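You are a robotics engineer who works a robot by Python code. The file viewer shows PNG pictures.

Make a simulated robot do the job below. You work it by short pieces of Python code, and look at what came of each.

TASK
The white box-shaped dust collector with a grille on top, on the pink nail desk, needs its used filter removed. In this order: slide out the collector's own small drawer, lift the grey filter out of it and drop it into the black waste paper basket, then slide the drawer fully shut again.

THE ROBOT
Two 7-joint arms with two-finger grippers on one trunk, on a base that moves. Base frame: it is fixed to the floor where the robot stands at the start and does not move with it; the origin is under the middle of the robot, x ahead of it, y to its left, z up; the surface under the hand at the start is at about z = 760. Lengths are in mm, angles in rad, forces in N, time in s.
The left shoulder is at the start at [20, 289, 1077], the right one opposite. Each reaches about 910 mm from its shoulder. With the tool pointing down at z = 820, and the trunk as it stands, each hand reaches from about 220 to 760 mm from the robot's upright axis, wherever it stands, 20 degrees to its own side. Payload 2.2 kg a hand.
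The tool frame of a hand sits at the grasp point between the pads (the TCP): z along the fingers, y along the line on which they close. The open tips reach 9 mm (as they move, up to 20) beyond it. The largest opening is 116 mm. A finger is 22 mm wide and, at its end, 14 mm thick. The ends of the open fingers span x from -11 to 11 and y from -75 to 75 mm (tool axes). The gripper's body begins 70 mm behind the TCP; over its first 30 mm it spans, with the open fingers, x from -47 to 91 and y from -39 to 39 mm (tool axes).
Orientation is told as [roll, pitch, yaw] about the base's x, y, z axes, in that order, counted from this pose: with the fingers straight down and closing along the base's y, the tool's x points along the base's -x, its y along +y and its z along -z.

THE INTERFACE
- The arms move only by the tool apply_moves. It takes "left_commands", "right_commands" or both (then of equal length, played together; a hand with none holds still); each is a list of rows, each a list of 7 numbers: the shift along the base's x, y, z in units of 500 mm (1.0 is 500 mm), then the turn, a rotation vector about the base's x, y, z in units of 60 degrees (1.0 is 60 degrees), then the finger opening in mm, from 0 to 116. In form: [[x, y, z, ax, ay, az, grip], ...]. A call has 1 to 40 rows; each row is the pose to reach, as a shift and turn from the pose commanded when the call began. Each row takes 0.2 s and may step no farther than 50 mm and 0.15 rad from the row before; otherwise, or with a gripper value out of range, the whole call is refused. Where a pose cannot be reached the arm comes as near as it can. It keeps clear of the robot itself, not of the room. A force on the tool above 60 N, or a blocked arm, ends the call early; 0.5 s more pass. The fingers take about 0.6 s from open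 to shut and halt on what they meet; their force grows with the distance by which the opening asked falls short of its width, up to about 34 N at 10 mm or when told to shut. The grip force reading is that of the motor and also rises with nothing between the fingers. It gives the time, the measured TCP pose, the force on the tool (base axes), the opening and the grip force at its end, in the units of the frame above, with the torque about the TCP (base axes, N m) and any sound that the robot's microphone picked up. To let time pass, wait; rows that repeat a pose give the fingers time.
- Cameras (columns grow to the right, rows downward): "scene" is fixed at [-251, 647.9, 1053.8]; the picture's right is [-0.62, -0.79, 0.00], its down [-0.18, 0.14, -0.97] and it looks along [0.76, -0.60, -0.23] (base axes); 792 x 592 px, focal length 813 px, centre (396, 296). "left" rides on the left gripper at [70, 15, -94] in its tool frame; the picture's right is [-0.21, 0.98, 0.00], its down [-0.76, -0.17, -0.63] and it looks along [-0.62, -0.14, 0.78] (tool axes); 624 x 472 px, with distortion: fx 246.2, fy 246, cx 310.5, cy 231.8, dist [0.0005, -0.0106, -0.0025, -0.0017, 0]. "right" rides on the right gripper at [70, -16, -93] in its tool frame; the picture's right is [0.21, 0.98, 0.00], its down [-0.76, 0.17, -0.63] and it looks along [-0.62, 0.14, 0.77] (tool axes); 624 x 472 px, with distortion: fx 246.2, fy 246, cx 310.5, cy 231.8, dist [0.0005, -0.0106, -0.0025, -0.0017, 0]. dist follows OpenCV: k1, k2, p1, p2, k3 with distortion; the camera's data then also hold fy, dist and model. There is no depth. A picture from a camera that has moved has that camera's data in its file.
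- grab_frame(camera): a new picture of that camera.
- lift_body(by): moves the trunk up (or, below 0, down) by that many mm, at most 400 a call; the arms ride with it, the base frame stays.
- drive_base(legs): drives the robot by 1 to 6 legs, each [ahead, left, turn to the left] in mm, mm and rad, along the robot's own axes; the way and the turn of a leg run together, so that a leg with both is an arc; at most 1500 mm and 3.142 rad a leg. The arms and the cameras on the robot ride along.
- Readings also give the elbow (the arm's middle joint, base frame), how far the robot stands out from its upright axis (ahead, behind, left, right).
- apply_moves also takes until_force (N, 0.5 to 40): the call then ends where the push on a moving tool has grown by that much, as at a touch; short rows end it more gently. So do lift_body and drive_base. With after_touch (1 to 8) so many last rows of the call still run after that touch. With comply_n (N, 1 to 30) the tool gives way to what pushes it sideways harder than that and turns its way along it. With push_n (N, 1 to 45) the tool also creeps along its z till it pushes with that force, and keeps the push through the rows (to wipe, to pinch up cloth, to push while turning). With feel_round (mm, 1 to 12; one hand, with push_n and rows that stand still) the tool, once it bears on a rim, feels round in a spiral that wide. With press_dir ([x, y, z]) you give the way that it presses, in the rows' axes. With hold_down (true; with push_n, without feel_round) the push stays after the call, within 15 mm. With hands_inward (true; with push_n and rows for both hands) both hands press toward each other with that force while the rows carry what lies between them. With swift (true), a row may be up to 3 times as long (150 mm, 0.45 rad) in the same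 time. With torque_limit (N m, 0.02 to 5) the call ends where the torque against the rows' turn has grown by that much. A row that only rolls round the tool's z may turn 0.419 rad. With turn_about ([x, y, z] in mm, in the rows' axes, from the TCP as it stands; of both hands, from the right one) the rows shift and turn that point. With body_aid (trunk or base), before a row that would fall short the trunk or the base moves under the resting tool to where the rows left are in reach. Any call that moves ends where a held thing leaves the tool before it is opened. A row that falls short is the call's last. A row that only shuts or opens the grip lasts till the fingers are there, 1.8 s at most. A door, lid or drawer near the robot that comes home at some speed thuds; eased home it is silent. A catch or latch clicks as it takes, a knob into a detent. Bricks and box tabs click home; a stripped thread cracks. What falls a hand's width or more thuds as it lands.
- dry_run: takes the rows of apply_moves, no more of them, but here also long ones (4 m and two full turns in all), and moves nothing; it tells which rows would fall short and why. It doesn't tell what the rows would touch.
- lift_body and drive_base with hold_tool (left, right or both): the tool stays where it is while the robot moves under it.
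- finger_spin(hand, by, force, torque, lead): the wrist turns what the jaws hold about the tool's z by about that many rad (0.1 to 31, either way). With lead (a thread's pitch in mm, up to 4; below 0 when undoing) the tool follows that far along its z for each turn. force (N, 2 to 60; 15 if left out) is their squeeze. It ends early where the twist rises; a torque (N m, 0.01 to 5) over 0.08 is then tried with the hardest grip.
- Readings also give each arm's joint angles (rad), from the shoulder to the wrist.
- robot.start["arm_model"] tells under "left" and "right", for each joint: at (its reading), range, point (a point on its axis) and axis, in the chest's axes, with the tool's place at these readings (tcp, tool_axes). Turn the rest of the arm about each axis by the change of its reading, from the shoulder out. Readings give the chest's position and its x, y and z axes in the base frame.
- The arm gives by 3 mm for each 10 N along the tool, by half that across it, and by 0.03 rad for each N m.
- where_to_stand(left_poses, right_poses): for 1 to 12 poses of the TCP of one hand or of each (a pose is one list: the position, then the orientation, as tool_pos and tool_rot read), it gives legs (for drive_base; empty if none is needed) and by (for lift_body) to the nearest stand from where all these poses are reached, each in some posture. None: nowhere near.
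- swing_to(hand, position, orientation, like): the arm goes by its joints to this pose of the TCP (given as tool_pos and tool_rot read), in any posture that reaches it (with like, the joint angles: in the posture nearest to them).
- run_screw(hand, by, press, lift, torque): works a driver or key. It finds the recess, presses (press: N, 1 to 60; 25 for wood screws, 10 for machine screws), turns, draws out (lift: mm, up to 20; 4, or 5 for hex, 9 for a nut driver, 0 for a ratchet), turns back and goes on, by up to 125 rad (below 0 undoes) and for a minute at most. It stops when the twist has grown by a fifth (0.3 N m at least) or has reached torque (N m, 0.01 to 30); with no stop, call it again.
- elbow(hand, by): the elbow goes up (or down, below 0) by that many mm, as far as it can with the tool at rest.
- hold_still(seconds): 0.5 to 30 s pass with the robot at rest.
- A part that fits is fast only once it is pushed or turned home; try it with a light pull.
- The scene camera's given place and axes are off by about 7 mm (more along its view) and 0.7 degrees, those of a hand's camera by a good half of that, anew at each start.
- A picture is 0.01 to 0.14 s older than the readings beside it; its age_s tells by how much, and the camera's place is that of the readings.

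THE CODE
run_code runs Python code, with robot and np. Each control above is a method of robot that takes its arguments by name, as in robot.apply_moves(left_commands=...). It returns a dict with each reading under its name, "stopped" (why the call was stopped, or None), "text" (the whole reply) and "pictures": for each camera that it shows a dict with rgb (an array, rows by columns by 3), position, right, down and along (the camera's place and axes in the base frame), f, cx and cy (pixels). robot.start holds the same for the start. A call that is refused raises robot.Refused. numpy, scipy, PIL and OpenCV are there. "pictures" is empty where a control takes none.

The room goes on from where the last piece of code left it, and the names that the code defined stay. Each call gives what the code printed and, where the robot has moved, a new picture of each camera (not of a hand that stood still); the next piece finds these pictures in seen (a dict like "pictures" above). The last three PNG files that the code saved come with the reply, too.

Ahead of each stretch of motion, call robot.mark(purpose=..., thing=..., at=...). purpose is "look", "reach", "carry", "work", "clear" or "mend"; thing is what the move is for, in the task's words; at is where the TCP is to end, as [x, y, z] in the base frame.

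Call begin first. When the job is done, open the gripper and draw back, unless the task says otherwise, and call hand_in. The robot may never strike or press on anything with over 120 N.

Request:
begin()

```text
The code runs in /workdir/runs/start0.
t: 0.0
left_tool_pos: [529.4, 388.2, 1026.8]
left_tool_rot: [-0.001, 0.001, -0.002]
left_contact_force: [-0.4, 0.6, -0.5]
left_moment: [0.01, 0.01, -0.04]
left_width: 114.4
left_grasp_force: 0.0
left_joint angles: [2.642, 0.145, -0.113, 1.576, -0.082, -1.051, -0.127]
left_elbow: [218.0, 343.9, 1377.5]
right_tool_pos: [537.8, -93.3, 1048.5]
right_tool_rot: [0.0, -0.001, 0.001]
right_contact_force: [-1.2, 0.3, 0.3]
right_moment: [-0.04, -0.02, -0.01]
right_width: 114.7
right_grasp_force: 0.1
right_joint angles: [2.585, -0.19, 0.312, 1.391, -0.012, -1.164, 0.368]
right_elbow: [233.4, -211.9, 1362.7]
trunk travel left (down, up): [-220.0, 270.0]
robot x, y, heading: [3.9, -1.1, 0.002]
stands out: [589.0, 300.0, 463.0, 354.0]
chest position: [4.6, 0.9, 1076.2]
chest axes: [[1.0, 0.0, -0.0042], [0.0, 1.0, -0.0016], [0.0042, 0.0016, 1.0]]
at 0 s; pictures: scene, right, left
```

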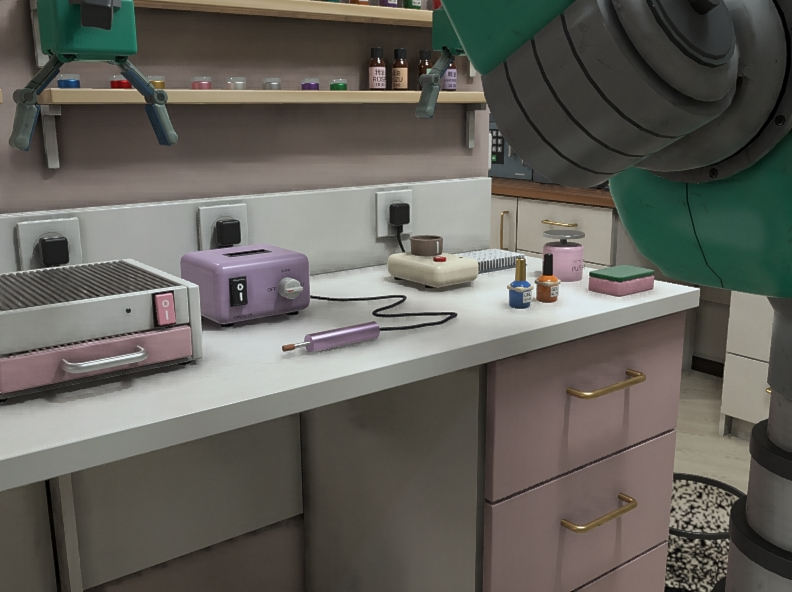

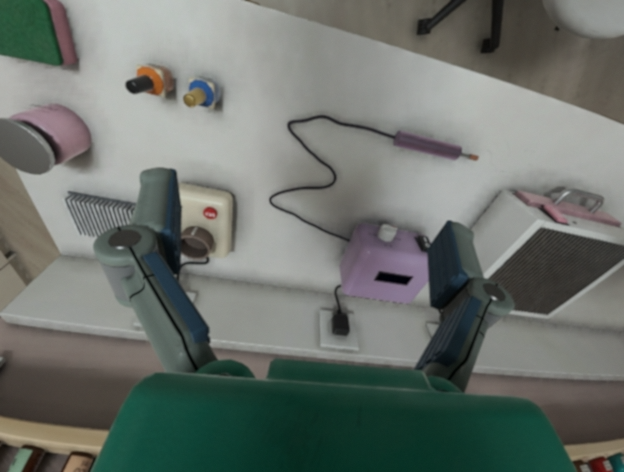

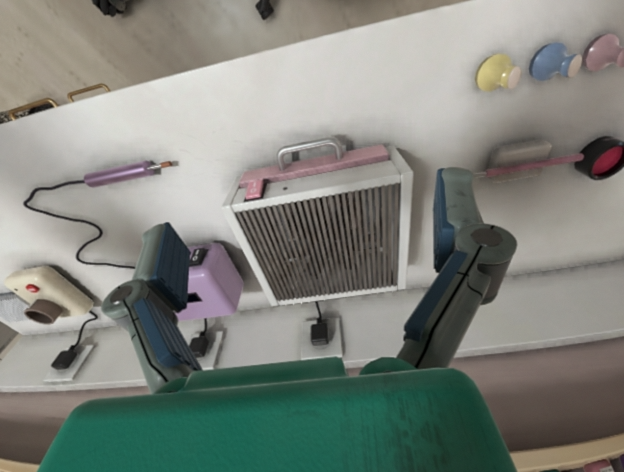

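```python
import cv2, json
from PIL import Image
S=robot.start
for k,v in S.items():
    if k not in('pictures','text'): print(k, v)
P0=S['pictures']
for c,p in P0.items():
    print(c,{k:v for k,v in p.items() if k!='rgb'})
def crop(p,box,s,name):
    im=Image.fromarray(np.asarray(p['rgb']).astype(np.uint8)).crop(box)
    im=im.resize((int(im.width*s),int(im.height*s)),Image.BICUBIC); im.save(name)
crop(P0['scene'],(0,230,260,430),4,'a.png')
crop(P0['left'],(200,110,440,330),4,'b.png')
crop(P0['scene'],(592,392,792,592),4,'c.png')
```

```text
stopped None
t 0.0
left_tool_pos [529.4, 388.2, 1026.8]
left_tool_rot [-0.001, 0.001, -0.002]
left_contact_force [-0.4, 0.6, -0.5]
left_moment [0.01, 0.01, -0.04]
left_width 114.4
left_grasp_force 0.0
left_joint angles [2.642, 0.145, -0.113, 1.576, -0.082, -1.051, -0.127]
left_elbow [218.0, 343.9, 1377.5]
right_tool_pos [537.8, -93.3, 1048.5]
right_tool_rot [0.0, -0.001, 0.001]
right_contact_force [-1.2, 0.3, 0.3]
right_moment [-0.04, -0.02, -0.01]
right_width 114.7
right_grasp_force 0.1
right_joint angles [2.585, -0.19, 0.312, 1.391, -0.012, -1.164, 0.368]
right_elbow [233.4, -211.9, 1362.7]
trunk travel left (down, up) [-220.0, 270.0]
robot x, y, heading [3.9, -1.1, 0.002]
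stands out [589.0, 300.0, 463.0, 354.0]
chest position [4.6, 0.9, 1076.2]
chest axes [[1.0, 0.0, -0.0042], [0.0, 1.0, -0.0016], [0.0042, 0.0016, 1.0]]
arm_model {'left': {'at': [2.6426, 0.14416, -0.1131, 1.57603, -0.08238, -1.05034, -0.12776], 'range': [[-1.15192, 2.96706], [-0.40143, 2.56563], [-2.56563, 2.56563], [0.03491, 2.51327], [-2.86234, 2.86234], [-2.00713, 2.00713], [-3.00197, 3.00197]], 'point': [[15.5, 213.9, 1.5], [15.5, 286.8, 1.6], [66.8, 302.3, 96.7], [213.6, 342.1, 303.5], [321.4, 358.5, 277.9], [518.9, 384.1, 165.9], [519.3, 384.2, 110.9]], 'axis': [[0.0, -1.0, -0.0016], [-0.8801, -0.0008, 0.4748], [-0.4699, -0.1422, -0.8712], [-0.1671, 0.9834, -0.0704], [-0.8643, -0.1117, 0.4905], [0.1274, -0.9918, -0.0014], [-0.0075, -0.0024, 1.0]], 'slides': [False, False, False, False, False, False, False], 'tcp': [520.4, 384.6, -41.7], 'tool_axes': [[-1.0, 0.0, -0.0075], [0.0, 1.0, 0.0024], [0.0075, 0.0024, -1.0]]}, 'right': {'at': [2.58501, -0.18954, 0.31311, 1.39015, -0.01204, -1.16326, 0.36861], 'range': [[-1.15192, 2.96706], [-0.40143, 2.56563], [-2.56563, 2.56563], [0.03491, 2.51327], [-2.86234, 2.86234], [-2.00713, 2.00713], [-3.00197, 3.00197]], 'point': [[15.5, -217.4, 0.7], [15.5, -290.4, 0.6], [71.8, -269.9, 92.0], [227.4, -212.8, 287.9], [331.3, -173.0, 274.9], [527.6, -97.2, 186.0], [528.1, -97.0, 131.0]], 'axis': [[0.0, -1.0, -0.0016], [0.8513, 0.0009, -0.5248], [0.5154, 0.1871, 0.8363], [-0.3563, 0.9343, 0.0105], [0.8593, 0.332, -0.389], [0.3607, -0.9327, 0.0006], [0.0076, 0.0023, -1.0]], 'slides': [False, False, False, False, False, False, False], 'tcp': [529.2, -96.7, -21.6], 'tool_axes': [[-1.0, -0.0003, -0.0076], [-0.0003, 1.0, 0.0023], [0.0076, 0.0023, -1.0]]}}
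scene {'position': array([-251. ,  647.9, 1053.8]), 'right': array([-0.6187, -0.7856,  0.    ]), 'down': array([-0.1823,  0.1436, -0.9727]), 'along': array([ 0.7642, -0.6018, -0.232 ]), 'f': 813.3, 'cx': 396.0, 'cy': 296.0, 'age_s': 0.036}
right {'position': array([ 469.6, -108.8, 1141.9]), 'right': array([-2.147e-01,  9.766e-01, -8.000e-04]), 'down': array([0.7574, 0.167 , 0.6312]), 'along': array([ 0.6166,  0.135 , -0.7757]), 'f': 246.2, 'cx': 310.5, 'cy': 231.8, 'fy': 246.0, 'dist': array([ 0.0005, -0.0106, -0.0025, -0.0017,  0.    ]), 'model': 'radial', 'age_s': 0.035}
left {'position': array([ 460. ,  403.2, 1122.6]), 'right': array([2.135e-01, 9.769e-01, 2.000e-04]), 'down': array([ 0.7566, -0.1656,  0.6325]), 'along': array([ 0.6179, -0.1349, -0.7746]), 'f': 246.2, 'cx': 310.5, 'cy': 231.8, 'fy': 246.0, 'dist': array([ 0.0005, -0.0106, -0.0025, -0.0017,  0.    ]), 'model': 'radial', 'age_s': 0.025}
at 0 s; pictures: a.png, b.png, c.png
```

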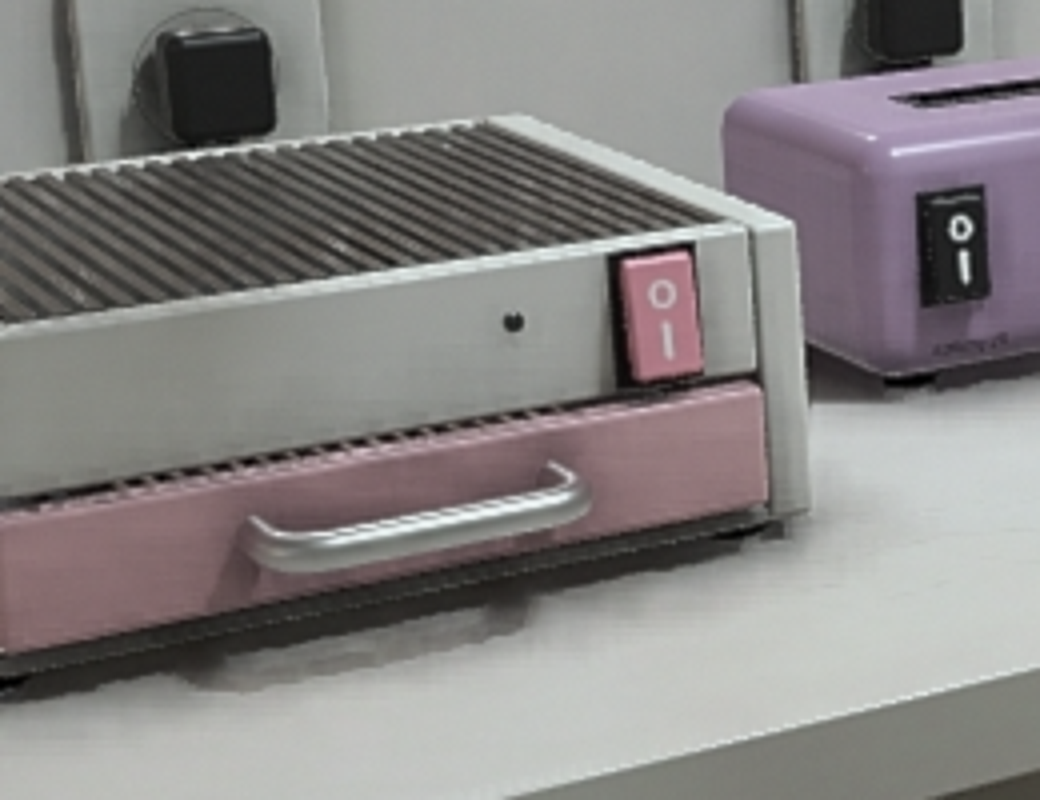

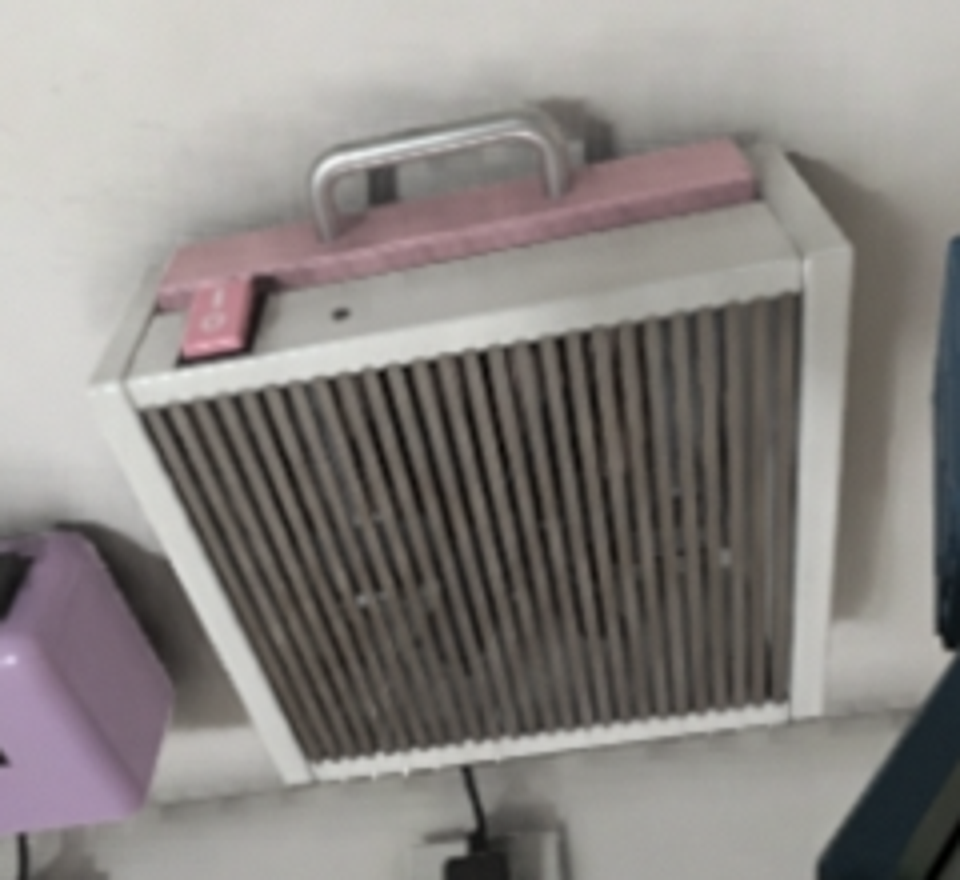

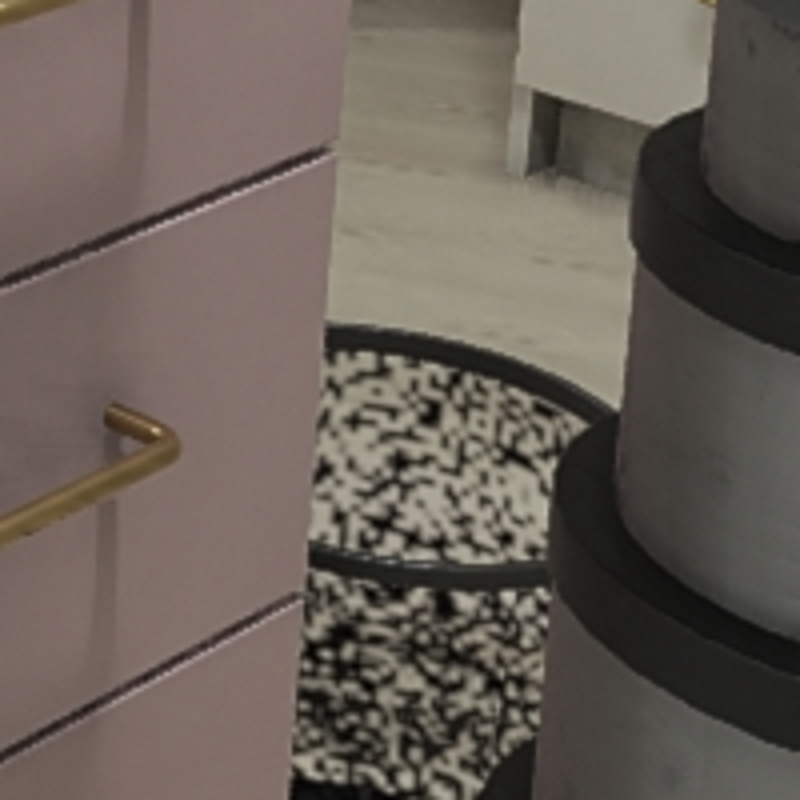

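```python
def ray(p,uv):
    u,v=uv
    if 'dist' in p:
        K=np.array([[p['f'],0,p['cx']],[0,p.get('fy',p['f']),p['cy']],[0,0,1]])
        x,y=cv2.undistortPoints(np.array([[[u,v]]],float),K,np.array(p['dist'],float))[0,0]
    else:
        x=(u-p['cx'])/p['f']; y=(v-p['cy'])/p['f']
    d=np.array(p['along'])+x*np.array(p['right'])+y*np.array(p['down'])
    return np.array(p['position'],float), d/np.linalg.norm(d)
def onz(p,uv,z):
    o,d=ray(p,uv); return o+d*(z-o[2])/d[2]
def tri(*obs):
    A=np.zeros((3,3));b=np.zeros(3);rs=[]
    for p,uv in obs:
        o,d=ray(p,uv);M=np.eye(3)-np.outer(d,d);A+=M;b+=M@o;rs.append((o,M))
    X=np.linalg.solve(A,b)
    return X.round(1),[round(float(np.linalg.norm(M@(X-o))),1) for o,M in rs]
def proj(p,X):
    X=np.atleast_2d(np.array(X,float))-np.array(p['position'])
    c=np.stack([X@np.array(p['right']),X@np.array(p['down']),X@np.array(p['along'])],1)
    K=np.array([[p['f'],0,p['cx']],[0,p.get('fy',p['f']),p['cy']],[0,0,1]])
    uv,_=cv2.projectPoints(c,np.zeros(3),np.zeros(3),K,np.array(p.get('dist',np.zeros(5)),float))
    return uv[:,0]
sc,L,R=P0['scene'],P0['left'],P0['right']
a=lambda x,y:(x/4-.5+0,230+y/4-.5)
b=lambda x,y:(200+x/4-.5,110+y/4-.5)
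print('top front right',tri((sc,a(796,222)),(L,b(90,386))))
print('top back right',tri((sc,a(527,115)),(L,b(286,784))))
print('led',tri((sc,a(513,322)),(L,b(341,314))))
print('O',tri((sc,a(662,294)),(L,b(214,323))))
print('handle right root',tri((sc,a(553,467)),(L,b(329,236))))
print('handle left root',tri((sc,a(253,524)),(L,b(556,192))))
print('drawer top right',tri((sc,a(762,386)),(L,b(160,294))))
print('drawer bottom left',tri((sc,a(8,650)),(L,b(729,138))))
for z in (850,855,860):
    print(z,[onz(L,b(*q),z).round(1) for q in [(90,386),(851,247),(822,716),(286,784)]])
print('desk edge',[onz(L,q,760).round(1) for q in [(0,124),(230,60),(460,2)]],[onz(sc,q,760).round(1) for q in [(0,461),(400,362),(699,290)]])
for z in (250,280,300,330,360):
    print(z,[onz(sc,q,z).round(0) for q in [(675,476),(710,481),(742,495),(672,531),(700,535),(728,535)]])
crop(R,(440,150,624,334),5,'a.png')
crop(L,(0,0,320,140),3,'b.png')
crop(R,(380,0,624,130),4,'c.png')
```

```text
top front right (array([611.1, 255.3, 849. ]), [4.1, 4.1])
top back right (array([848.3, 244.8, 843.1]), [4.7, 4.7])
led (array([612.8, 339. , 831.1]), [4.2, 4.2])
O (array([604.9, 298.7, 835.1]), [4.7, 4.7])
handle right root (array([602.4, 334.5, 791.1]), [4.4, 4.4])
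handle left root (array([604.2, 415.5, 789.4]), [3.4, 3.4])
drawer top right (array([605.2, 271.4, 803.5]), [4.0, 4.0])
drawer bottom left (array([606.3, 478.5, 767.9]), [1.9, 1.9])
850 [array([609.9, 251.5, 850. ]), array([612.5, 494.1, 850. ]), array([840. , 491.4, 850. ]), array([838. , 244.1, 850. ])]
855 [array([607.2, 254.2, 855. ]), array([609.7, 492.5, 855. ]), array([833. , 489.7, 855. ]), array([831., 247., 855.])]
860 [array([604.4, 257. , 860. ]), array([606.9, 490.8, 860. ]), array([826.1, 488.1, 860. ]), array([824.1, 249.9, 860. ])]
desk edge [array([461. , -52.1, 760. ]), array([466.5, 302.4, 760. ]), array([469.4, 568.5, 760. ])] [array([452.8, 517.8, 760. ]), array([454.2,  86.6, 760. ]), array([ 448.2, -522.4,  760. ])]
250 [array([ 668., -861.,  250.]), array([ 607., -899.,  250.]), array([ 530., -893.,  250.]), array([ 535., -648.,  250.]), array([ 493., -677.,  250.]), array([ 460., -719.,  250.])]
280 [array([ 634., -804.,  280.]), array([ 575., -842.,  280.]), array([ 500., -835.,  280.]), array([ 505., -599.,  280.]), array([ 465., -627.,  280.]), array([ 433., -668.,  280.])]
300 [array([ 611., -767.,  300.]), array([ 554., -803.,  300.]), array([ 481., -797.,  300.]), array([ 486., -567.,  300.]), array([ 447., -594.,  300.]), array([ 416., -634.,  300.])]
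330 [array([ 577., -711.,  330.]), array([ 522., -745.,  330.]), array([ 452., -739.,  330.]), array([ 457., -519.,  330.]), array([ 419., -545.,  330.]), array([ 389., -583.,  330.])]
360 [array([ 543., -654.,  360.]), array([ 490., -688.,  360.]), array([ 423., -682.,  360.]), array([ 427., -470.,  360.]), array([ 391., -495.,  360.]), array([ 363., -532.,  360.])]
at 0 s; pictures: a.png, b.png, c.png
```

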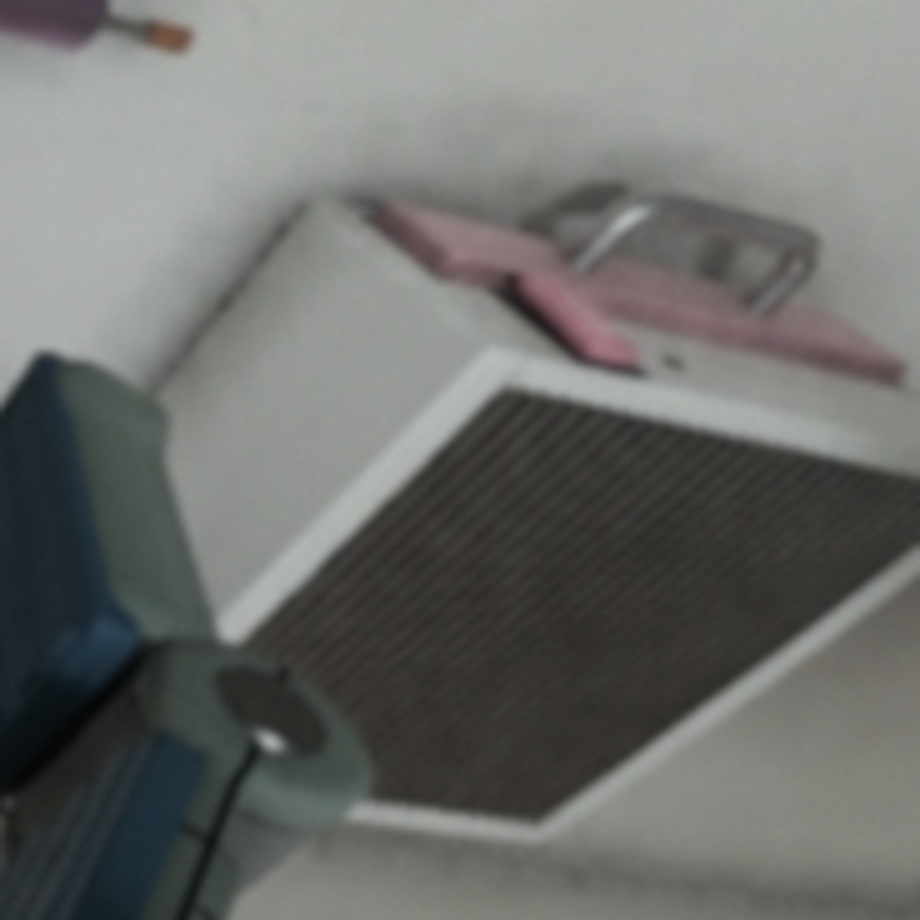

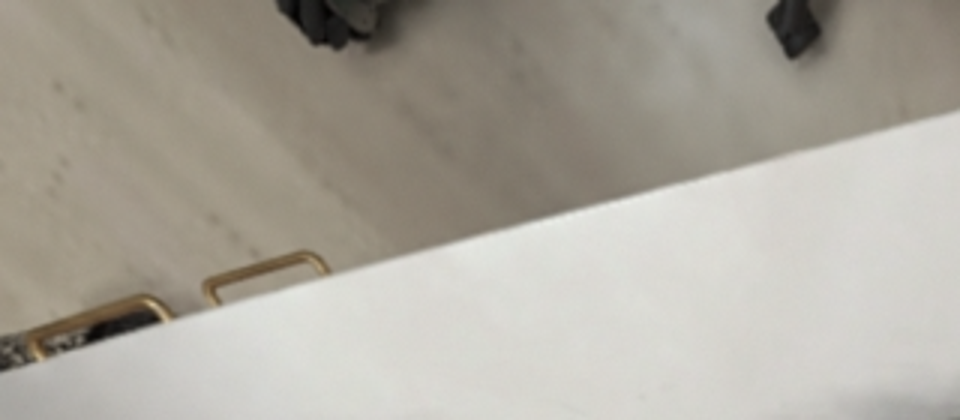

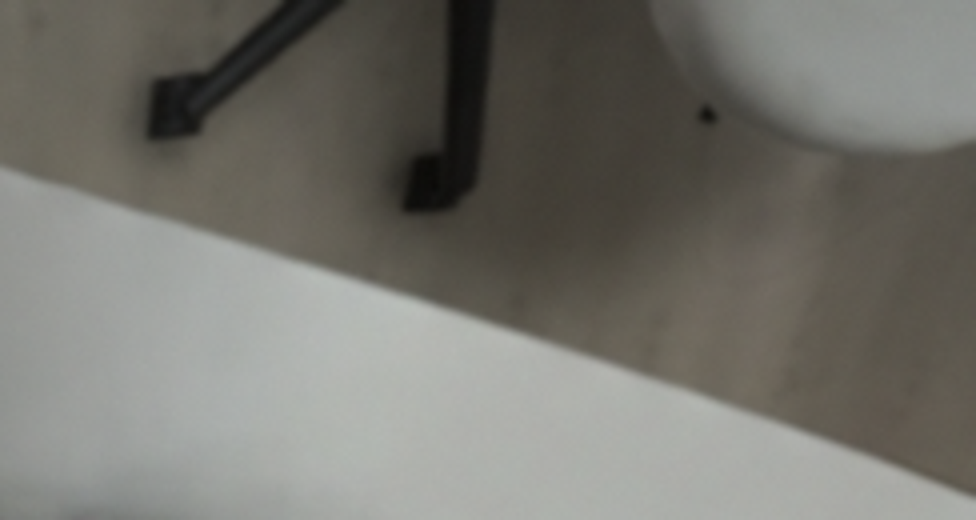

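```python
from scipy.spatial.transform import Rotation as Rot, Slerp
r_=lambda x,y:(440+x/5-.5,150+y/5-.5)
print('top front right',tri((R,r_(490,348)),(L,b(90,386))))
print('top back left',tri((R,r_(540,840)),(L,b(822,716))))
print('led',tri((R,r_(672,360)),(L,b(341,314))))
print('handle right root',tri((R,r_(580,266)),(L,b(329,236))))
print('handle left root',tri((R,r_(760,308)),(L,b(556,192))))
print('drill tip',tri((R,r_(172,37)),(L,(171,163.5))),tri((sc,(288,347)),(L,(171,163.5))))
for z in (785,790): print(z,[onz(L,b(*q),z).round(1) for q in [(360,159),(430,143),(500,127),(428,131),(433,155),(321,195),(553,160)]])
R0=np.diag([-1.,1,-1])
def Rm(rpy): return Rot.from_euler('xyz',rpy).as_matrix()@R0
def rpy(M): return Rot.from_matrix(M@R0).as_euler('xyz')
def frame(z,x):
    z=np.array(z,float);z/=np.linalg.norm(z);x=np.array(x,float);x-=z*(x@z);x/=np.linalg.norm(x)
    return np.stack([x,np.cross(z,x),z],1)
last=S
def pose(h): return np.array(last[h+'_tool_pos'],float),Rm(last[h+'_tool_rot'])
def row(p0,M0,p,M,g):
    return [*((np.array(p)-p0)/500),*(Rot.from_matrix(M@M0.T).as_rotvec()/np.radians(60)),float(g)]
t=np.radians(45)
for sx in (1,-1):
    M=frame([np.sin(t),0,-np.cos(t)],[0,sx,0])
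    p0,M0=pose('left')
    rows=[row(p0,M0,[520,373,848],M,24),row(p0,M0,[569,373,798],M,24),row(p0,M0,[470,373,798],M,0),row(p0,M0,[400,373,798],M,0),row(p0,M0,[360,373,798],M,0)]
    print(sx,rpy(M),robot.dry_run(left_commands=rows)['text'])
```

```text
top front right (array([603.8, 256.4, 858.3]), [1.3, 1.3])
top back left (array([821. , 487.2, 859.8]), [3.2, 3.2])
led (array([603.1, 337.9, 843. ]), [2.0, 2.0])
handle right root (array([595.2, 332.7, 801.8]), [1.3, 1.3])
handle left root (array([595.9, 411.8, 801.4]), [1.8, 1.8])
drill tip (array([563.3, 169.5, 776.1]), [1.9, 1.9]) (array([568.4, 166. , 767.1]), [2.5, 2.5])
785 [array([578.6, 347.6, 785. ]), array([578.4, 372.6, 785. ]), array([578.1, 397. , 785. ]), array([574.2, 372.8, 785. ]), array([582.6, 372.6, 785. ]), array([588.2, 330.6, 785. ]), array([593.2, 413. , 785. ])]
790 [array([576.9, 348.4, 790. ]), array([576.6, 373. , 790. ]), array([576.4, 397.1, 790. ]), array([572.5, 373.3, 790. ]), array([580.8, 373.1, 790. ]), array([586.3, 331.7, 790. ]), array([591.2, 412.8, 790. ])]
1 [ 0.78539816  0.         -1.57079633] left hand would fall short: row 5 (row 5: joint 4 at its end (1 is at the shoulder); short by 43.0 mm and 0.0 rad; the last pose is in reach with the trunk moved by 100.0 mm; with body_aid the robot looks for a place from which the rows are in reach)
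-1 [-0.78539816  0.          1.57079633] left hand would fall short: row 5 (row 5: joint 4 at its end (1 is at the shoulder); short by 43.0 mm and 0.0 rad; the last pose is in reach with the trunk moved by 100.0 mm; with body_aid the robot looks for a place from which the rows are in reach)
at 0 s; pictures: scene
```

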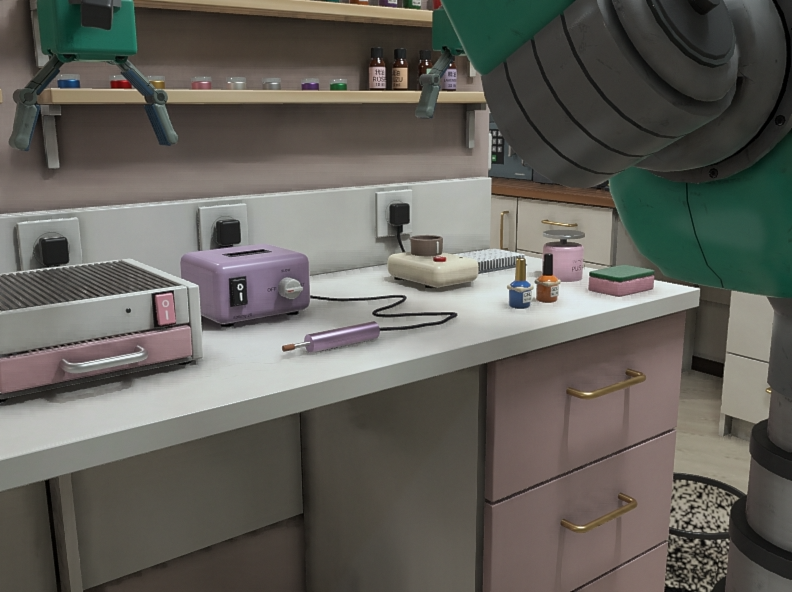

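```python
cmd={h:pose(h) for h in('left','right')}
grip={'left':114.,'right':114.}
def path(h,wps,step=35,astep=0.13,ease=True):
    # wps: list of (p,M,g); evenly timed rows along them, eased at both ends
    p0,M0=cmd[h]; P=[p0]+[np.array(w[0],float) for w in wps]; Ms=[M0]+[w[1] for w in wps]; G=[grip[h]]+[w[2] for w in wps]
    c=[0]
    for i in range(1,len(P)):
        c.append(c[-1]+max(np.linalg.norm(P[i]-P[i-1])/step,Rot.from_matrix(Ms[i]@Ms[i-1].T).magnitude()/astep,1e-3))
    n=int(np.ceil(c[-1]+(1 if ease else 0))); w=np.ones(n)
    if ease and n>2: w[0]=w[-1]=0.5
    s=np.clip(np.cumsum(w)/w.sum()*c[-1],0,c[-1])
    sl=Slerp(c,Rot.from_matrix(Ms)); P=np.array(P)
    return [row(p0,M0,[np.interp(x,c,P[:,k]) for k in range(3)],sl(x).as_matrix(),np.interp(x,c,G)) for x in s]
def show(r,h='left'):
    print({k:r[k] for k in r if k.startswith(h) or k in('t','stopped','robot x, y, heading','chest position')})
def go(h,wps,step=35,astep=0.13,ease=True,**kw):
    global last
    rows=path(h,wps,step,astep,ease)
    last=robot.apply_moves(**{h+'_commands':rows},**kw)
    grip[h]=wps[-1][2]
    cmd[h]=pose(h) if (last['stopped'] or 'comply_n' in kw) else (np.array(wps[-1][0],float),wps[-1][1])
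    print(len(rows),'rows');print(last['text']); return last
t=np.radians(40); zH=np.array([np.sin(t),0,-np.cos(t)]); MH=frame(zH,[0,1,0])
bar=np.array([574,373,796.])
pre=bar-65*zH
robot.mark(purpose='reach',thing="handle of the collector's drawer",at=(bar-10*zH).tolist())
r=go('left',[(pre,MH,26)])
P1=r['pictures']
crop(P1['left'],(160,90,460,390),3,'a.png')
crop(P1['scene'],(0,200,260,430),4,'b.png')
```

```text
14 rows
t: 4.0
left_tool_pos: [531.9, 372.1, 846.5]
left_tool_rot: [0.696, -0.004, -1.57]
left_contact_force: [0.2, -0.5, -0.2]
left_moment: [0.05, -0.01, 0.04]
left_width: 24.5
left_grasp_force: 0.0
left_joint angles: [2.344, -0.136, -0.347, 2.147, -0.665, 0.607, -0.887]
left_elbow: [301.3, 251.8, 1309.0]
right_tool_pos: [537.6, -93.1, 1048.7]
right_tool_rot: [0.0, 0.001, 0.001]
right_contact_force: [0.1, -0.9, -0.4]
right_moment: [0.0, 0.03, -0.01]
right_width: 114.7
right_grasp_force: 0.0
right_joint angles: [2.585, -0.192, 0.314, 1.388, -0.012, -1.166, 0.37]
right_elbow: [233.1, -209.4, 1361.3]
left joints allow a turn about the tool's z of: [0.698, -6.283]
trunk travel left (down, up): [-220.0, 270.0]
robot x, y, heading: [3.9, -1.1, 0.002]
stands out: [589.0, 300.0, 470.0, 355.0]
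chest position: [4.0, 0.6, 1075.2]
chest axes: [[1.0, 0.0, -0.0042], [0.0, 1.0, -0.0011], [0.0042, 0.0011, 1.0]]
Traceback (most recent call last):
  File "code4", line 30, in <module>
    crop(P1['left'],(160,90,460,390),3,'a.png')
         ~~^^^^^^^^
KeyError: 'left'
at 4 s; pictures: scene, left
```

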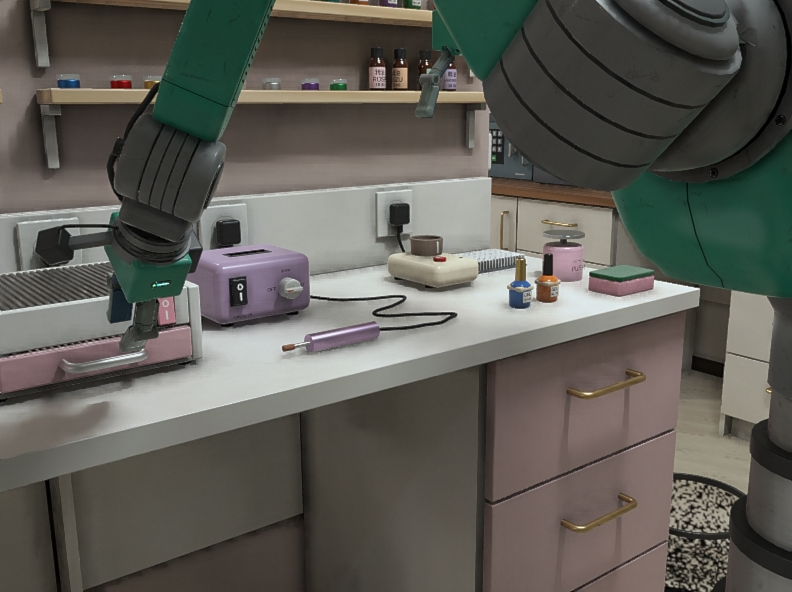

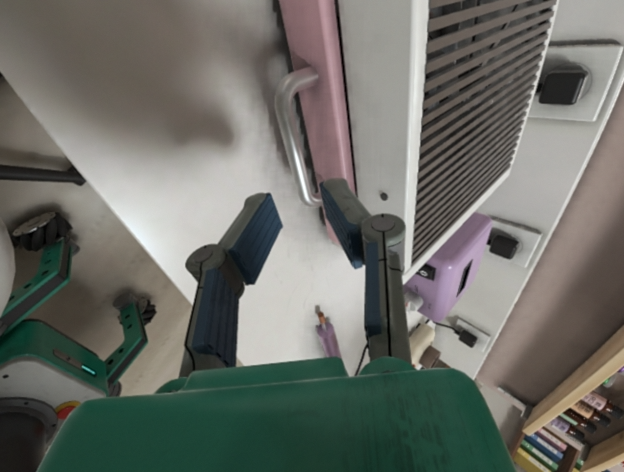

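```python
P1=dict(seen); L1=P1['left']
crop(L1,(220,40,420,280),4,'a.png')
crop(P1['scene'],(40,260,220,400),5,'b.png')
print({k:v for k,v in L1.items() if k!='rgb'})
p,M=pose('left')
for z in (9,15,20):
    print(z,[proj(L1,p+M@np.array(q)).round(1).tolist() for q in [(11,12.2,z),(-11,12.2,z),(11,-12.2,z),(-11,-12.2,z),(11,26.2,z),(11,-26.2,z)]])
print(proj(L1,[[574,348,796],[574,373,796],[574,397,796]]))
print('led',tri((L1,(384,196)),(L,b(341,314))))
```

```text
{'position': array([484.6, 442.4, 927.8]), 'right': array([ 0.7486, -0.213 ,  0.6278]), 'down': array([-0.5348, -0.7536,  0.3821]), 'along': array([ 0.3917, -0.6219, -0.6781]), 'f': 246.2, 'cx': 310.5, 'cy': 231.8, 'fy': 246.0, 'dist': array([ 0.0005, -0.0106, -0.0025, -0.0017,  0.    ]), 'model': 'radial', 'age_s': 0.016}
9 [[[329.3, 190.5]], [[336.4, 226.4]], [[279.6, 200.1]], [[291.6, 234.1]], [[359.2, 184.7]], [[252.2, 205.3]]]
15 [[[328.6, 184.3]], [[335.5, 219.6]], [[280.7, 193.7]], [[292.2, 227.2]], [[357.2, 178.6]], [[254.3, 198.8]]]
20 [[[328.0, 179.5]], [[334.8, 214.3]], [[281.6, 188.7]], [[292.7, 221.8]], [[355.8, 173.9]], [[256.0, 193.8]]]
[[316.26024513 195.44357931]
 [308.94276064 164.31212327]
 [300.48718115 128.39879173]]
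led (array([615. , 333.7, 824.9]), [0.2, 0.2])
at 4 s; pictures: a.png, b.png
```

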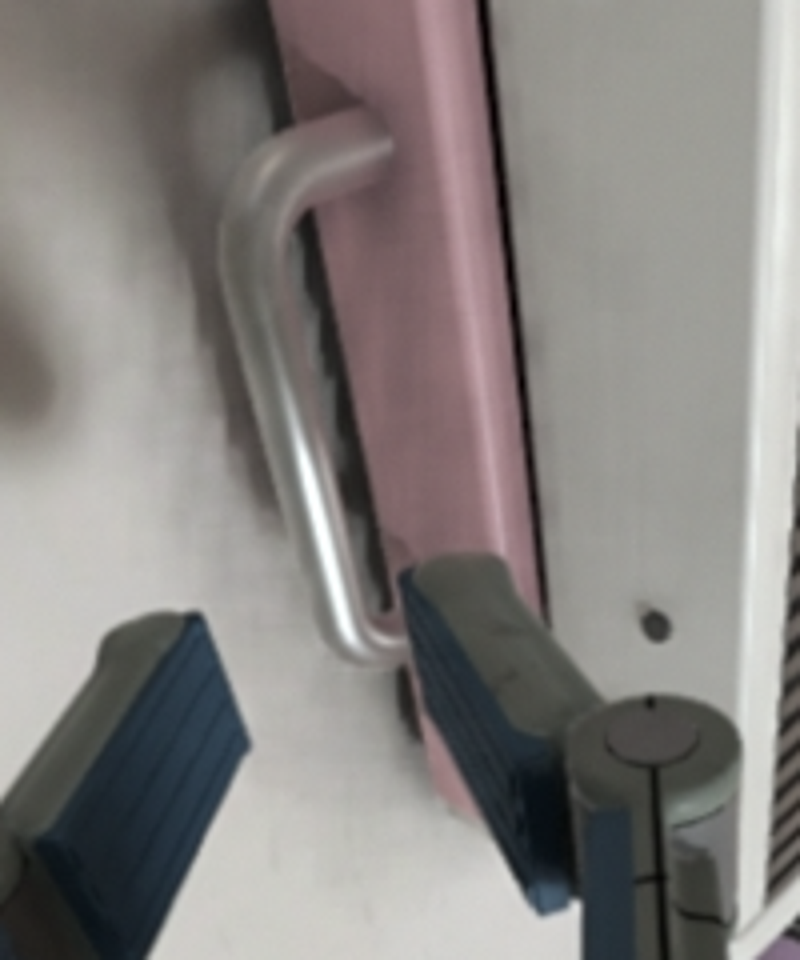

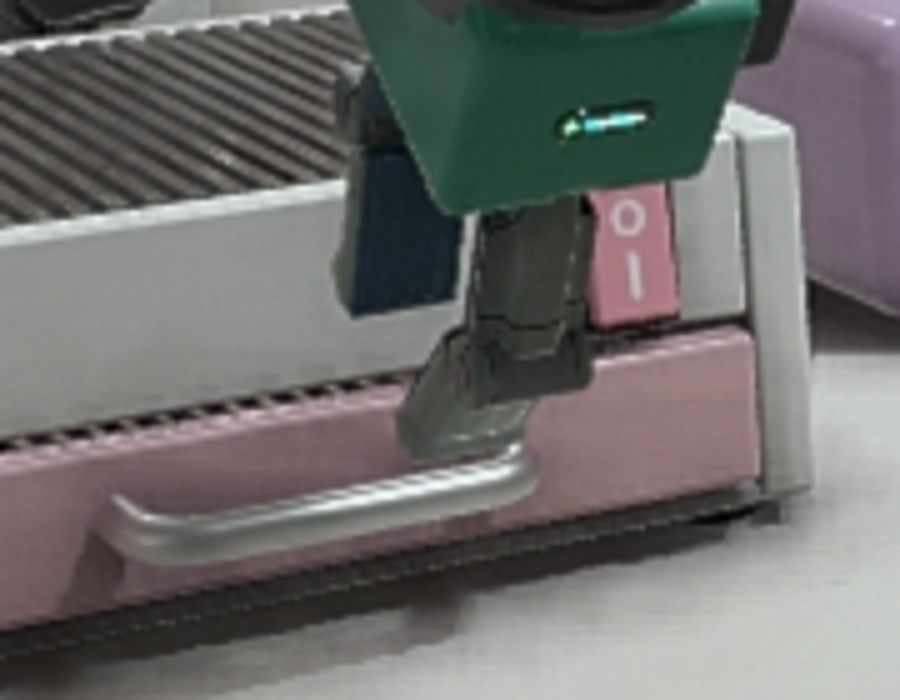

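```python
def sheet(items,name,s=8,h=30):
    from PIL import ImageDraw
    n=len(items); cols=min(n,3); rows=(n+cols-1)//cols; W=2*h*s
    out=Image.new('RGB',(cols*W,rows*W))
    for i,(p,(u,v)) in enumerate(items):
        u=int(u);v=int(v)
        im=Image.fromarray(np.asarray(p['rgb']).astype(np.uint8)).crop((u-h,v-h,u+h,v+h)).resize((W,W),Image.BICUBIC)
        d=ImageDraw.Draw(im)
        for x in range((u-h+9)//10*10,u+h,10):
            X=(x-u+h+.5)*s; d.text((X-8,0),str(x),fill='red')
            for y in range((v-h+9)//10*10,v+h,10):
                Y=(y-v+h+.5)*s; d.ellipse((X-1,Y-1,X+1,Y+1),fill='red')
        for y in range((v-h+9)//10*10,v+h,10): d.text((0,(y-v+h+.5)*s-5),str(y),fill='red')
        out.paste(im,((i%cols)*W,(i//cols)*W))
    out.save(name)
sheet([(L,(170,240)),(L,(450,190)),(R,(165,185)),(R,(445,240)),(sc,(25,135)),(sc,(165,130))],'a.png',s=7)
sheet([(L1,(405,275)),(L1,(505,175)),(L1,(320,315)),(L1,(565,85)),(L,(322,335)),(sc,(50,245))],'b.png',s=7)
```

```text
at 4 s; pictures: a.png, b.png
```

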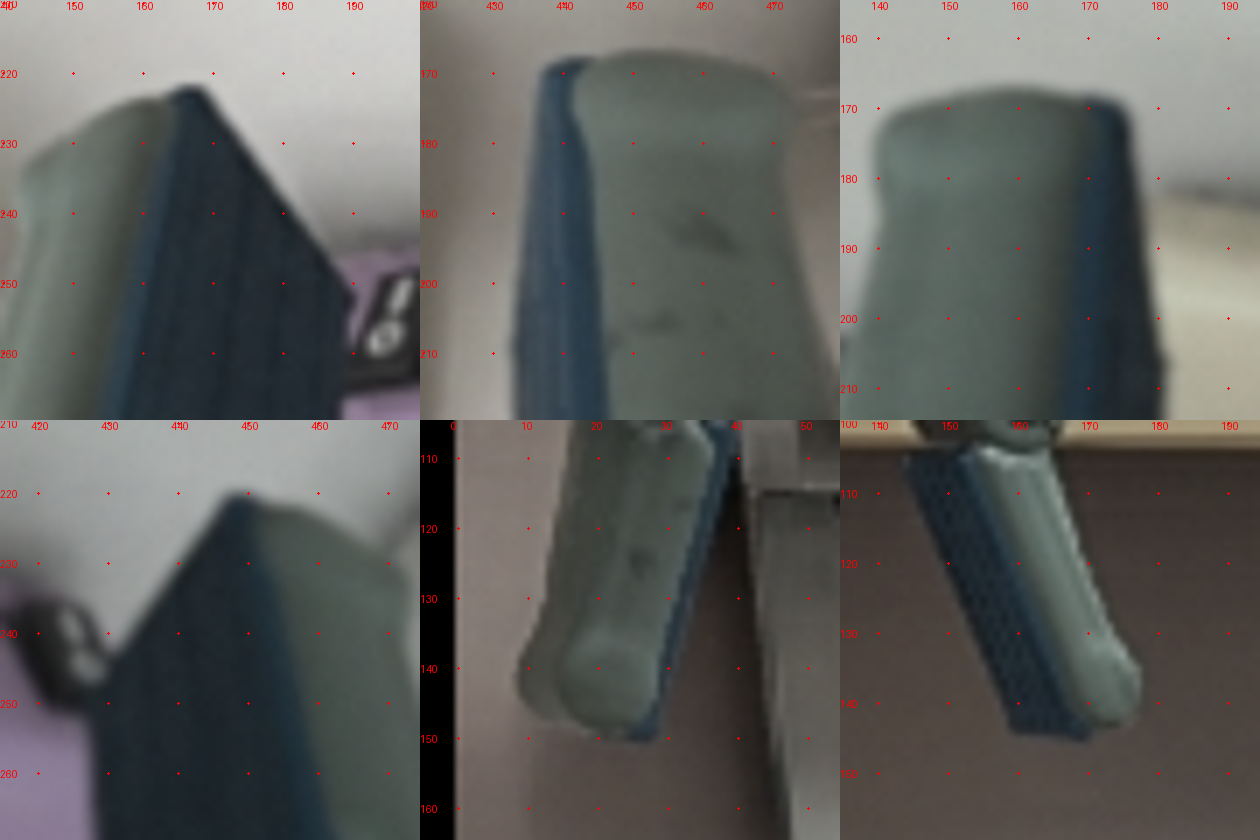

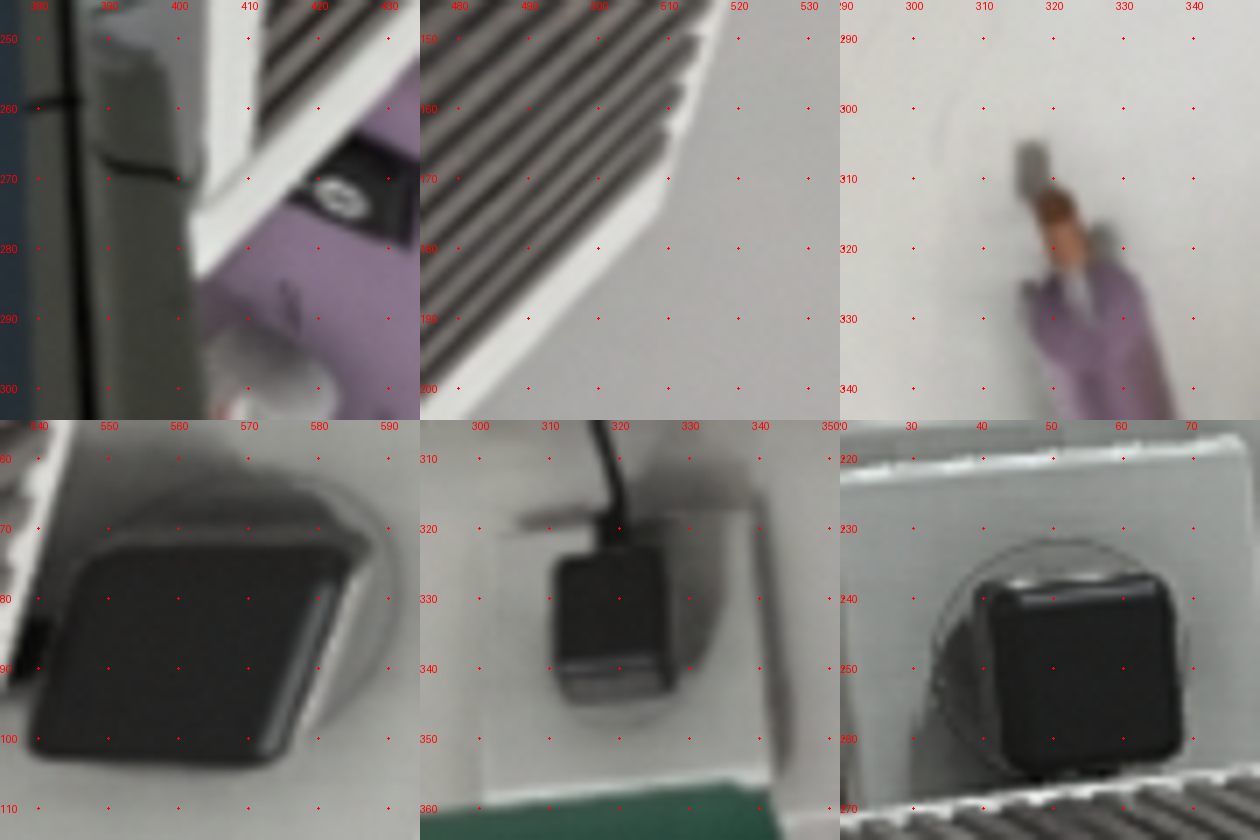

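```python
from scipy.optimize import least_squares
c1=lambda x,y:(220+x/4-.5,40+y/4-.5)
s1=lambda x,y:(40+x/5-.5,260+y/5-.5)
def fix(p,d):
    A=np.stack([p['right'],p['down'],p['along']],1); q=dict(p)
    q['position']=np.array(p['position'])+A@d[:3]; B=A@Rot.from_rotvec(d[3:]).as_matrix()
    q['right'],q['down'],q['along']=B.T; return q
views={'sc':('scene',sc),'L':('left',L),'R':('right',R),'L1':('left',L1)}
pts={
'tfr':{'sc':a(796,222),'L':b(90,386),'R':r_(490,348),'L1':(402,285)},
'tbr':{'sc':a(527,115),'L':b(286,784),'L1':(509,175)},
'tbl':{'L':b(822,716),'R':r_(540,840)},
'led':{'sc':a(513,322),'L':b(341,314),'R':r_(672,360),'L1':c1(656,626)},
'O':{'sc':a(662,294),'L':b(214,323)},
'hr':{'sc':a(553,472),'L':b(329,232),'R':r_(580,266)},
'hl':{'sc':a(253,528),'L':b(556,188),'R':r_(760,308),'L1':c1(372,138)},
'tip':{'sc':(288,347),'L':(171,163.5),'R':r_(172,37),'L1':(321,317)},
'O2':{'sc':a(960,227),'L1':(423,272.5),'L':(194.5,258),'R':(426.5,244.5)},
'dtr':{'sc':a(762,386),'L':b(160,294)},
'dbl':{'sc':a(8,650),'L':b(729,138)},
'plug':{'sc':(55,251.5),'L':(318.7,331),'L1':(560,90)},
}
tl0=(np.array(S['left_tool_pos']),Rm(S['left_tool_rot'])); tr0=(np.array(S['right_tool_pos']),Rm(S['right_tool_rot'])); tl1=pose('left')
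# (view, tool pose, geometry index, sign x, sign y, pixel)
tips=[('L',tl0,0,1,-1,(168,222)),('L',tl0,0,-1,-1,(190,251.5)),('L',tl0,0,1,1,(437,169)),('L',tl0,0,-1,1,(432.5,209)),
('R',tr0,0,1,-1,(175,169)),('R',tr0,0,-1,-1,(181.5,207)),('R',tr0,0,1,1,(447,220)),('R',tr0,0,-1,1,(426.5,249)),
('sc',tl0,0,1,1,(28.5,150)),('sc',tl0,0,1,-1,(168,150.5)),('sc',tl0,0,-1,-1,(159,149)),
('L1',tl1,1,1,1,c1(400,572)),('L1',tl1,1,1,-1,c1(200,614)),('L1',tl1,1,-1,-1,c1(251,747)),
('sc',tl1,1,1,1,s1(355,317)),('sc',tl1,1,-1,1,s1(455,299))]
names=list(pts); ci={'scene':0,'left':1,'right':2}
def solve():
    names=list(pts)
    X0=np.array([tri(*[(views[v][1],uv) for v,uv in pts[n].items()])[0] for n in names])
    x0=np.r_[np.zeros(18),[10.5,58,8,12.5,19],X0.ravel()]
    def res(x):
        D=x[:18].reshape(3,6);g=x[18:23];X=x[23:].reshape(-1,3)
        V={k:fix(p,D[ci[c]]) for k,(c,p) in views.items()}; o=[]
        for n,Xi in zip(names,X):
            for v,uv in pts[n].items(): o+=list(proj(V[v],Xi)[0]-uv)
        for v,(p,M),gi,sx,sy,uv in tips:
            o+=list(proj(V[v],p+M@[sx*g[0],sy*g[1+2*gi],g[2+2*gi]])[0]-uv)
        o+=list(D[0]/[6,6,10,.01,.01,.01])+list(D[1]/[3,3,4,.006,.006,.006])+list(D[2]/[3,3,4,.006,.006,.006])
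        o+=list((g-[10.7,58,8,12.5,19])/[.4,2,2,2,2])
        return np.array(o)
    s=least_squares(res,x0,loss='soft_l1',x_scale=np.r_[np.tile([1,1,1,.002,.002,.002],3),np.ones(len(x0)-18)])
    D=s.x[:18].reshape(3,6); print(D.round(4)); print(s.x[18:23].round(1)); print(np.round(s.fun,1))
    X=dict(zip(names,s.x[23:].reshape(-1,3)))
    for n in names: print(n,X[n].round(1))
    return D,X
np.set_printoptions(suppress=True,linewidth=160)
D,X=solve()
F=lambda c,p:fix(p,D[ci[c]])
Lf,L1f,scf=F('left',L),F('left',L1),F('scene',sc)
def plane(p,u1,u2):
    o,d1=ray(p,u1);_,d2=ray(p,u2);n=np.cross(d1,d2);n/=np.linalg.norm(n);return n,n@o
pl=[plane(Lf,b(360,159),b(500,127)),plane(L1f,c1(265,340),c1(327,580)),plane(scf,a(330,553),a(540,510))]
for y in (350,370,390):
    A=np.array([[n[0],n[2]] for n,_ in pl]);bb=np.array([d-n[1]*y for n,d in pl]);s=np.linalg.lstsq(A,bb,rcond=None)[0];print(y,s.round(1),(A@s-bb).round(1))
print([onz(Lf,b(*q),X['tfr'][2]).round(1) for q in [(90,386),(851,247),(822,716),(286,784)]])
```

```text
[[  1.1163  -0.937  -13.4757   0.0033   0.0036   0.0049]
 [  5.0451  -1.2156   1.5595   0.0044   0.0047   0.0027]
 [ -2.7244  -0.8928  -0.0964  -0.0035   0.0004   0.0036]]
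[10.6 65.3  7.2 12.9 19.2]
[-0.8  0.3 -1.1  0.5  0.1  0.1 -0.2  0.  -0.3 -0.3  0.1  0.2 -0.3  0.2 -0.1 -0.3 -0.   0.4  0.1 -0.   0.5 -0.2 -0.2  0.6 -0.1  0.3  0.1 -0.   0.1 -0.   0.5
  0.1  0.6  0.7  0.3 -0.4  0.1  0.1  1.3  0.5  0.1  0.1 -0.1  0.3 -1.9  0.1 -3.9 -0.3 -0.3 -0.2  0.1 -0.2  0.   0.2  0.6  0.3  0.3 -0.4 -0.2 -0.1 -0.6  0.2
 -0.8  0.   0.2  0.   0.3  0.1  1.2 -0.2 -0.1  0.  -0.1 -1.1  1.  -1.2  0.5 -0.8  0.8  0.4  0.6 -0.2  0.5 -0.7 -0.4  1.3  0.1 -0.6 -0.4  0.2  0.   0.4  0.
 -5.2  0.5 -4.4 -1.   1.  -0.7  0.4 -1.4 -0.7 -0.1  0.6  0.2  0.7  0.2 -0.2 -1.3  0.3  0.4  0.5  1.7 -0.4  0.4  0.7  0.8  0.5 -0.9 -0.3 -0.  -0.6  0.1  0.6
 -0.2  3.7 -0.4  0.2  0.1]
tfr [606.6 260.6 854.1]
tbr [827.7 255.7 854.1]
tbl [828.7 495.7 855. ]
led [606.6 344.8 838. ]
O [599.7 304.3 841. ]
hr [597.9 339.8 795.6]
hl [599.1 420.9 795.5]
tip [564.  170.5 771.8]
O2 [712.7 152.2 819.1]
dtr [600.5 276.8 808.8]
dbl [602.1 482.4 774.8]
plug [929.5 324.8 857.4]
350 [574.2 793. ] [-0.9 -1.1  0.3]
370 [574.2 792.8] [-0.7 -0.8  0.2]
390 [574.3 792.7] [-0.5 -0.6  0.2]
[array([606.2, 262.3, 854.1]), array([609.4, 498.8, 854.1]), array([830.8, 496.1, 854.1]), array([827. , 255.7, 854.1])]
at 4 s; pictures: none, as the robot has not moved
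```

```python
bar=np.array([574,380,794.])
yawc=-0.014; Rc=Rot.from_euler('z',yawc).as_matrix(); ax=Rc@[1,0,0]
MH=Rc@MH; zH=MH[:,2]
gH=bar-9*zH
robot.mark(purpose='reach',thing="handle of the collector's drawer",at=gH.tolist())
r=go('left',[(bar-35*zH,MH,21),(gH,MH,21)],step=15,until_force=5)
q=robot.grab_frame(camera='left')['pictures']['left']; crop(q,(200,80,420,300),4,'a.png')
q2=robot.grab_frame(camera='scene')['pictures']['scene']; crop(q2,(20,280,200,420),5,'b.png')
```

```text
5 rows
t: 6.8
left_tool_pos: [566.7, 379.8, 802.3]
left_tool_rot: [0.7, -0.001, -1.58]
left_contact_force: [-0.5, 0.4, -0.1]
left_moment: [0.01, -0.01, 0.0]
left_width: 21.4
left_grasp_force: 0.0
left_joint angles: [2.196, -0.11, -0.349, 1.991, -0.641, 0.604, -0.89]
left_elbow: [331.9, 257.9, 1264.7]
right_tool_pos: [537.7, -93.1, 1048.7]
right_tool_rot: [0.0, 0.001, 0.001]
right_contact_force: [-0.8, -0.2, 1.0]
right_moment: [0.02, 0.01, 0.02]
right_width: 114.7
right_grasp_force: 0.0
right_joint angles: [2.585, -0.192, 0.314, 1.389, -0.012, -1.166, 0.37]
right_elbow: [233.1, -209.4, 1361.3]
left joints allow a turn about the tool's z of: [0.873, -6.283]
trunk travel left (down, up): [-220.0, 270.0]
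robot x, y, heading: [3.9, -1.1, 0.002]
stands out: [597.0, 300.0, 478.0, 354.0]
chest position: [4.3, 0.8, 1075.2]
chest axes: [[1.0, 0.0, -0.0045], [0.0, 1.0, -0.0013], [0.0045, 0.0013, 1.0]]
at 7 s; pictures: scene, left, a.png, b.png
```

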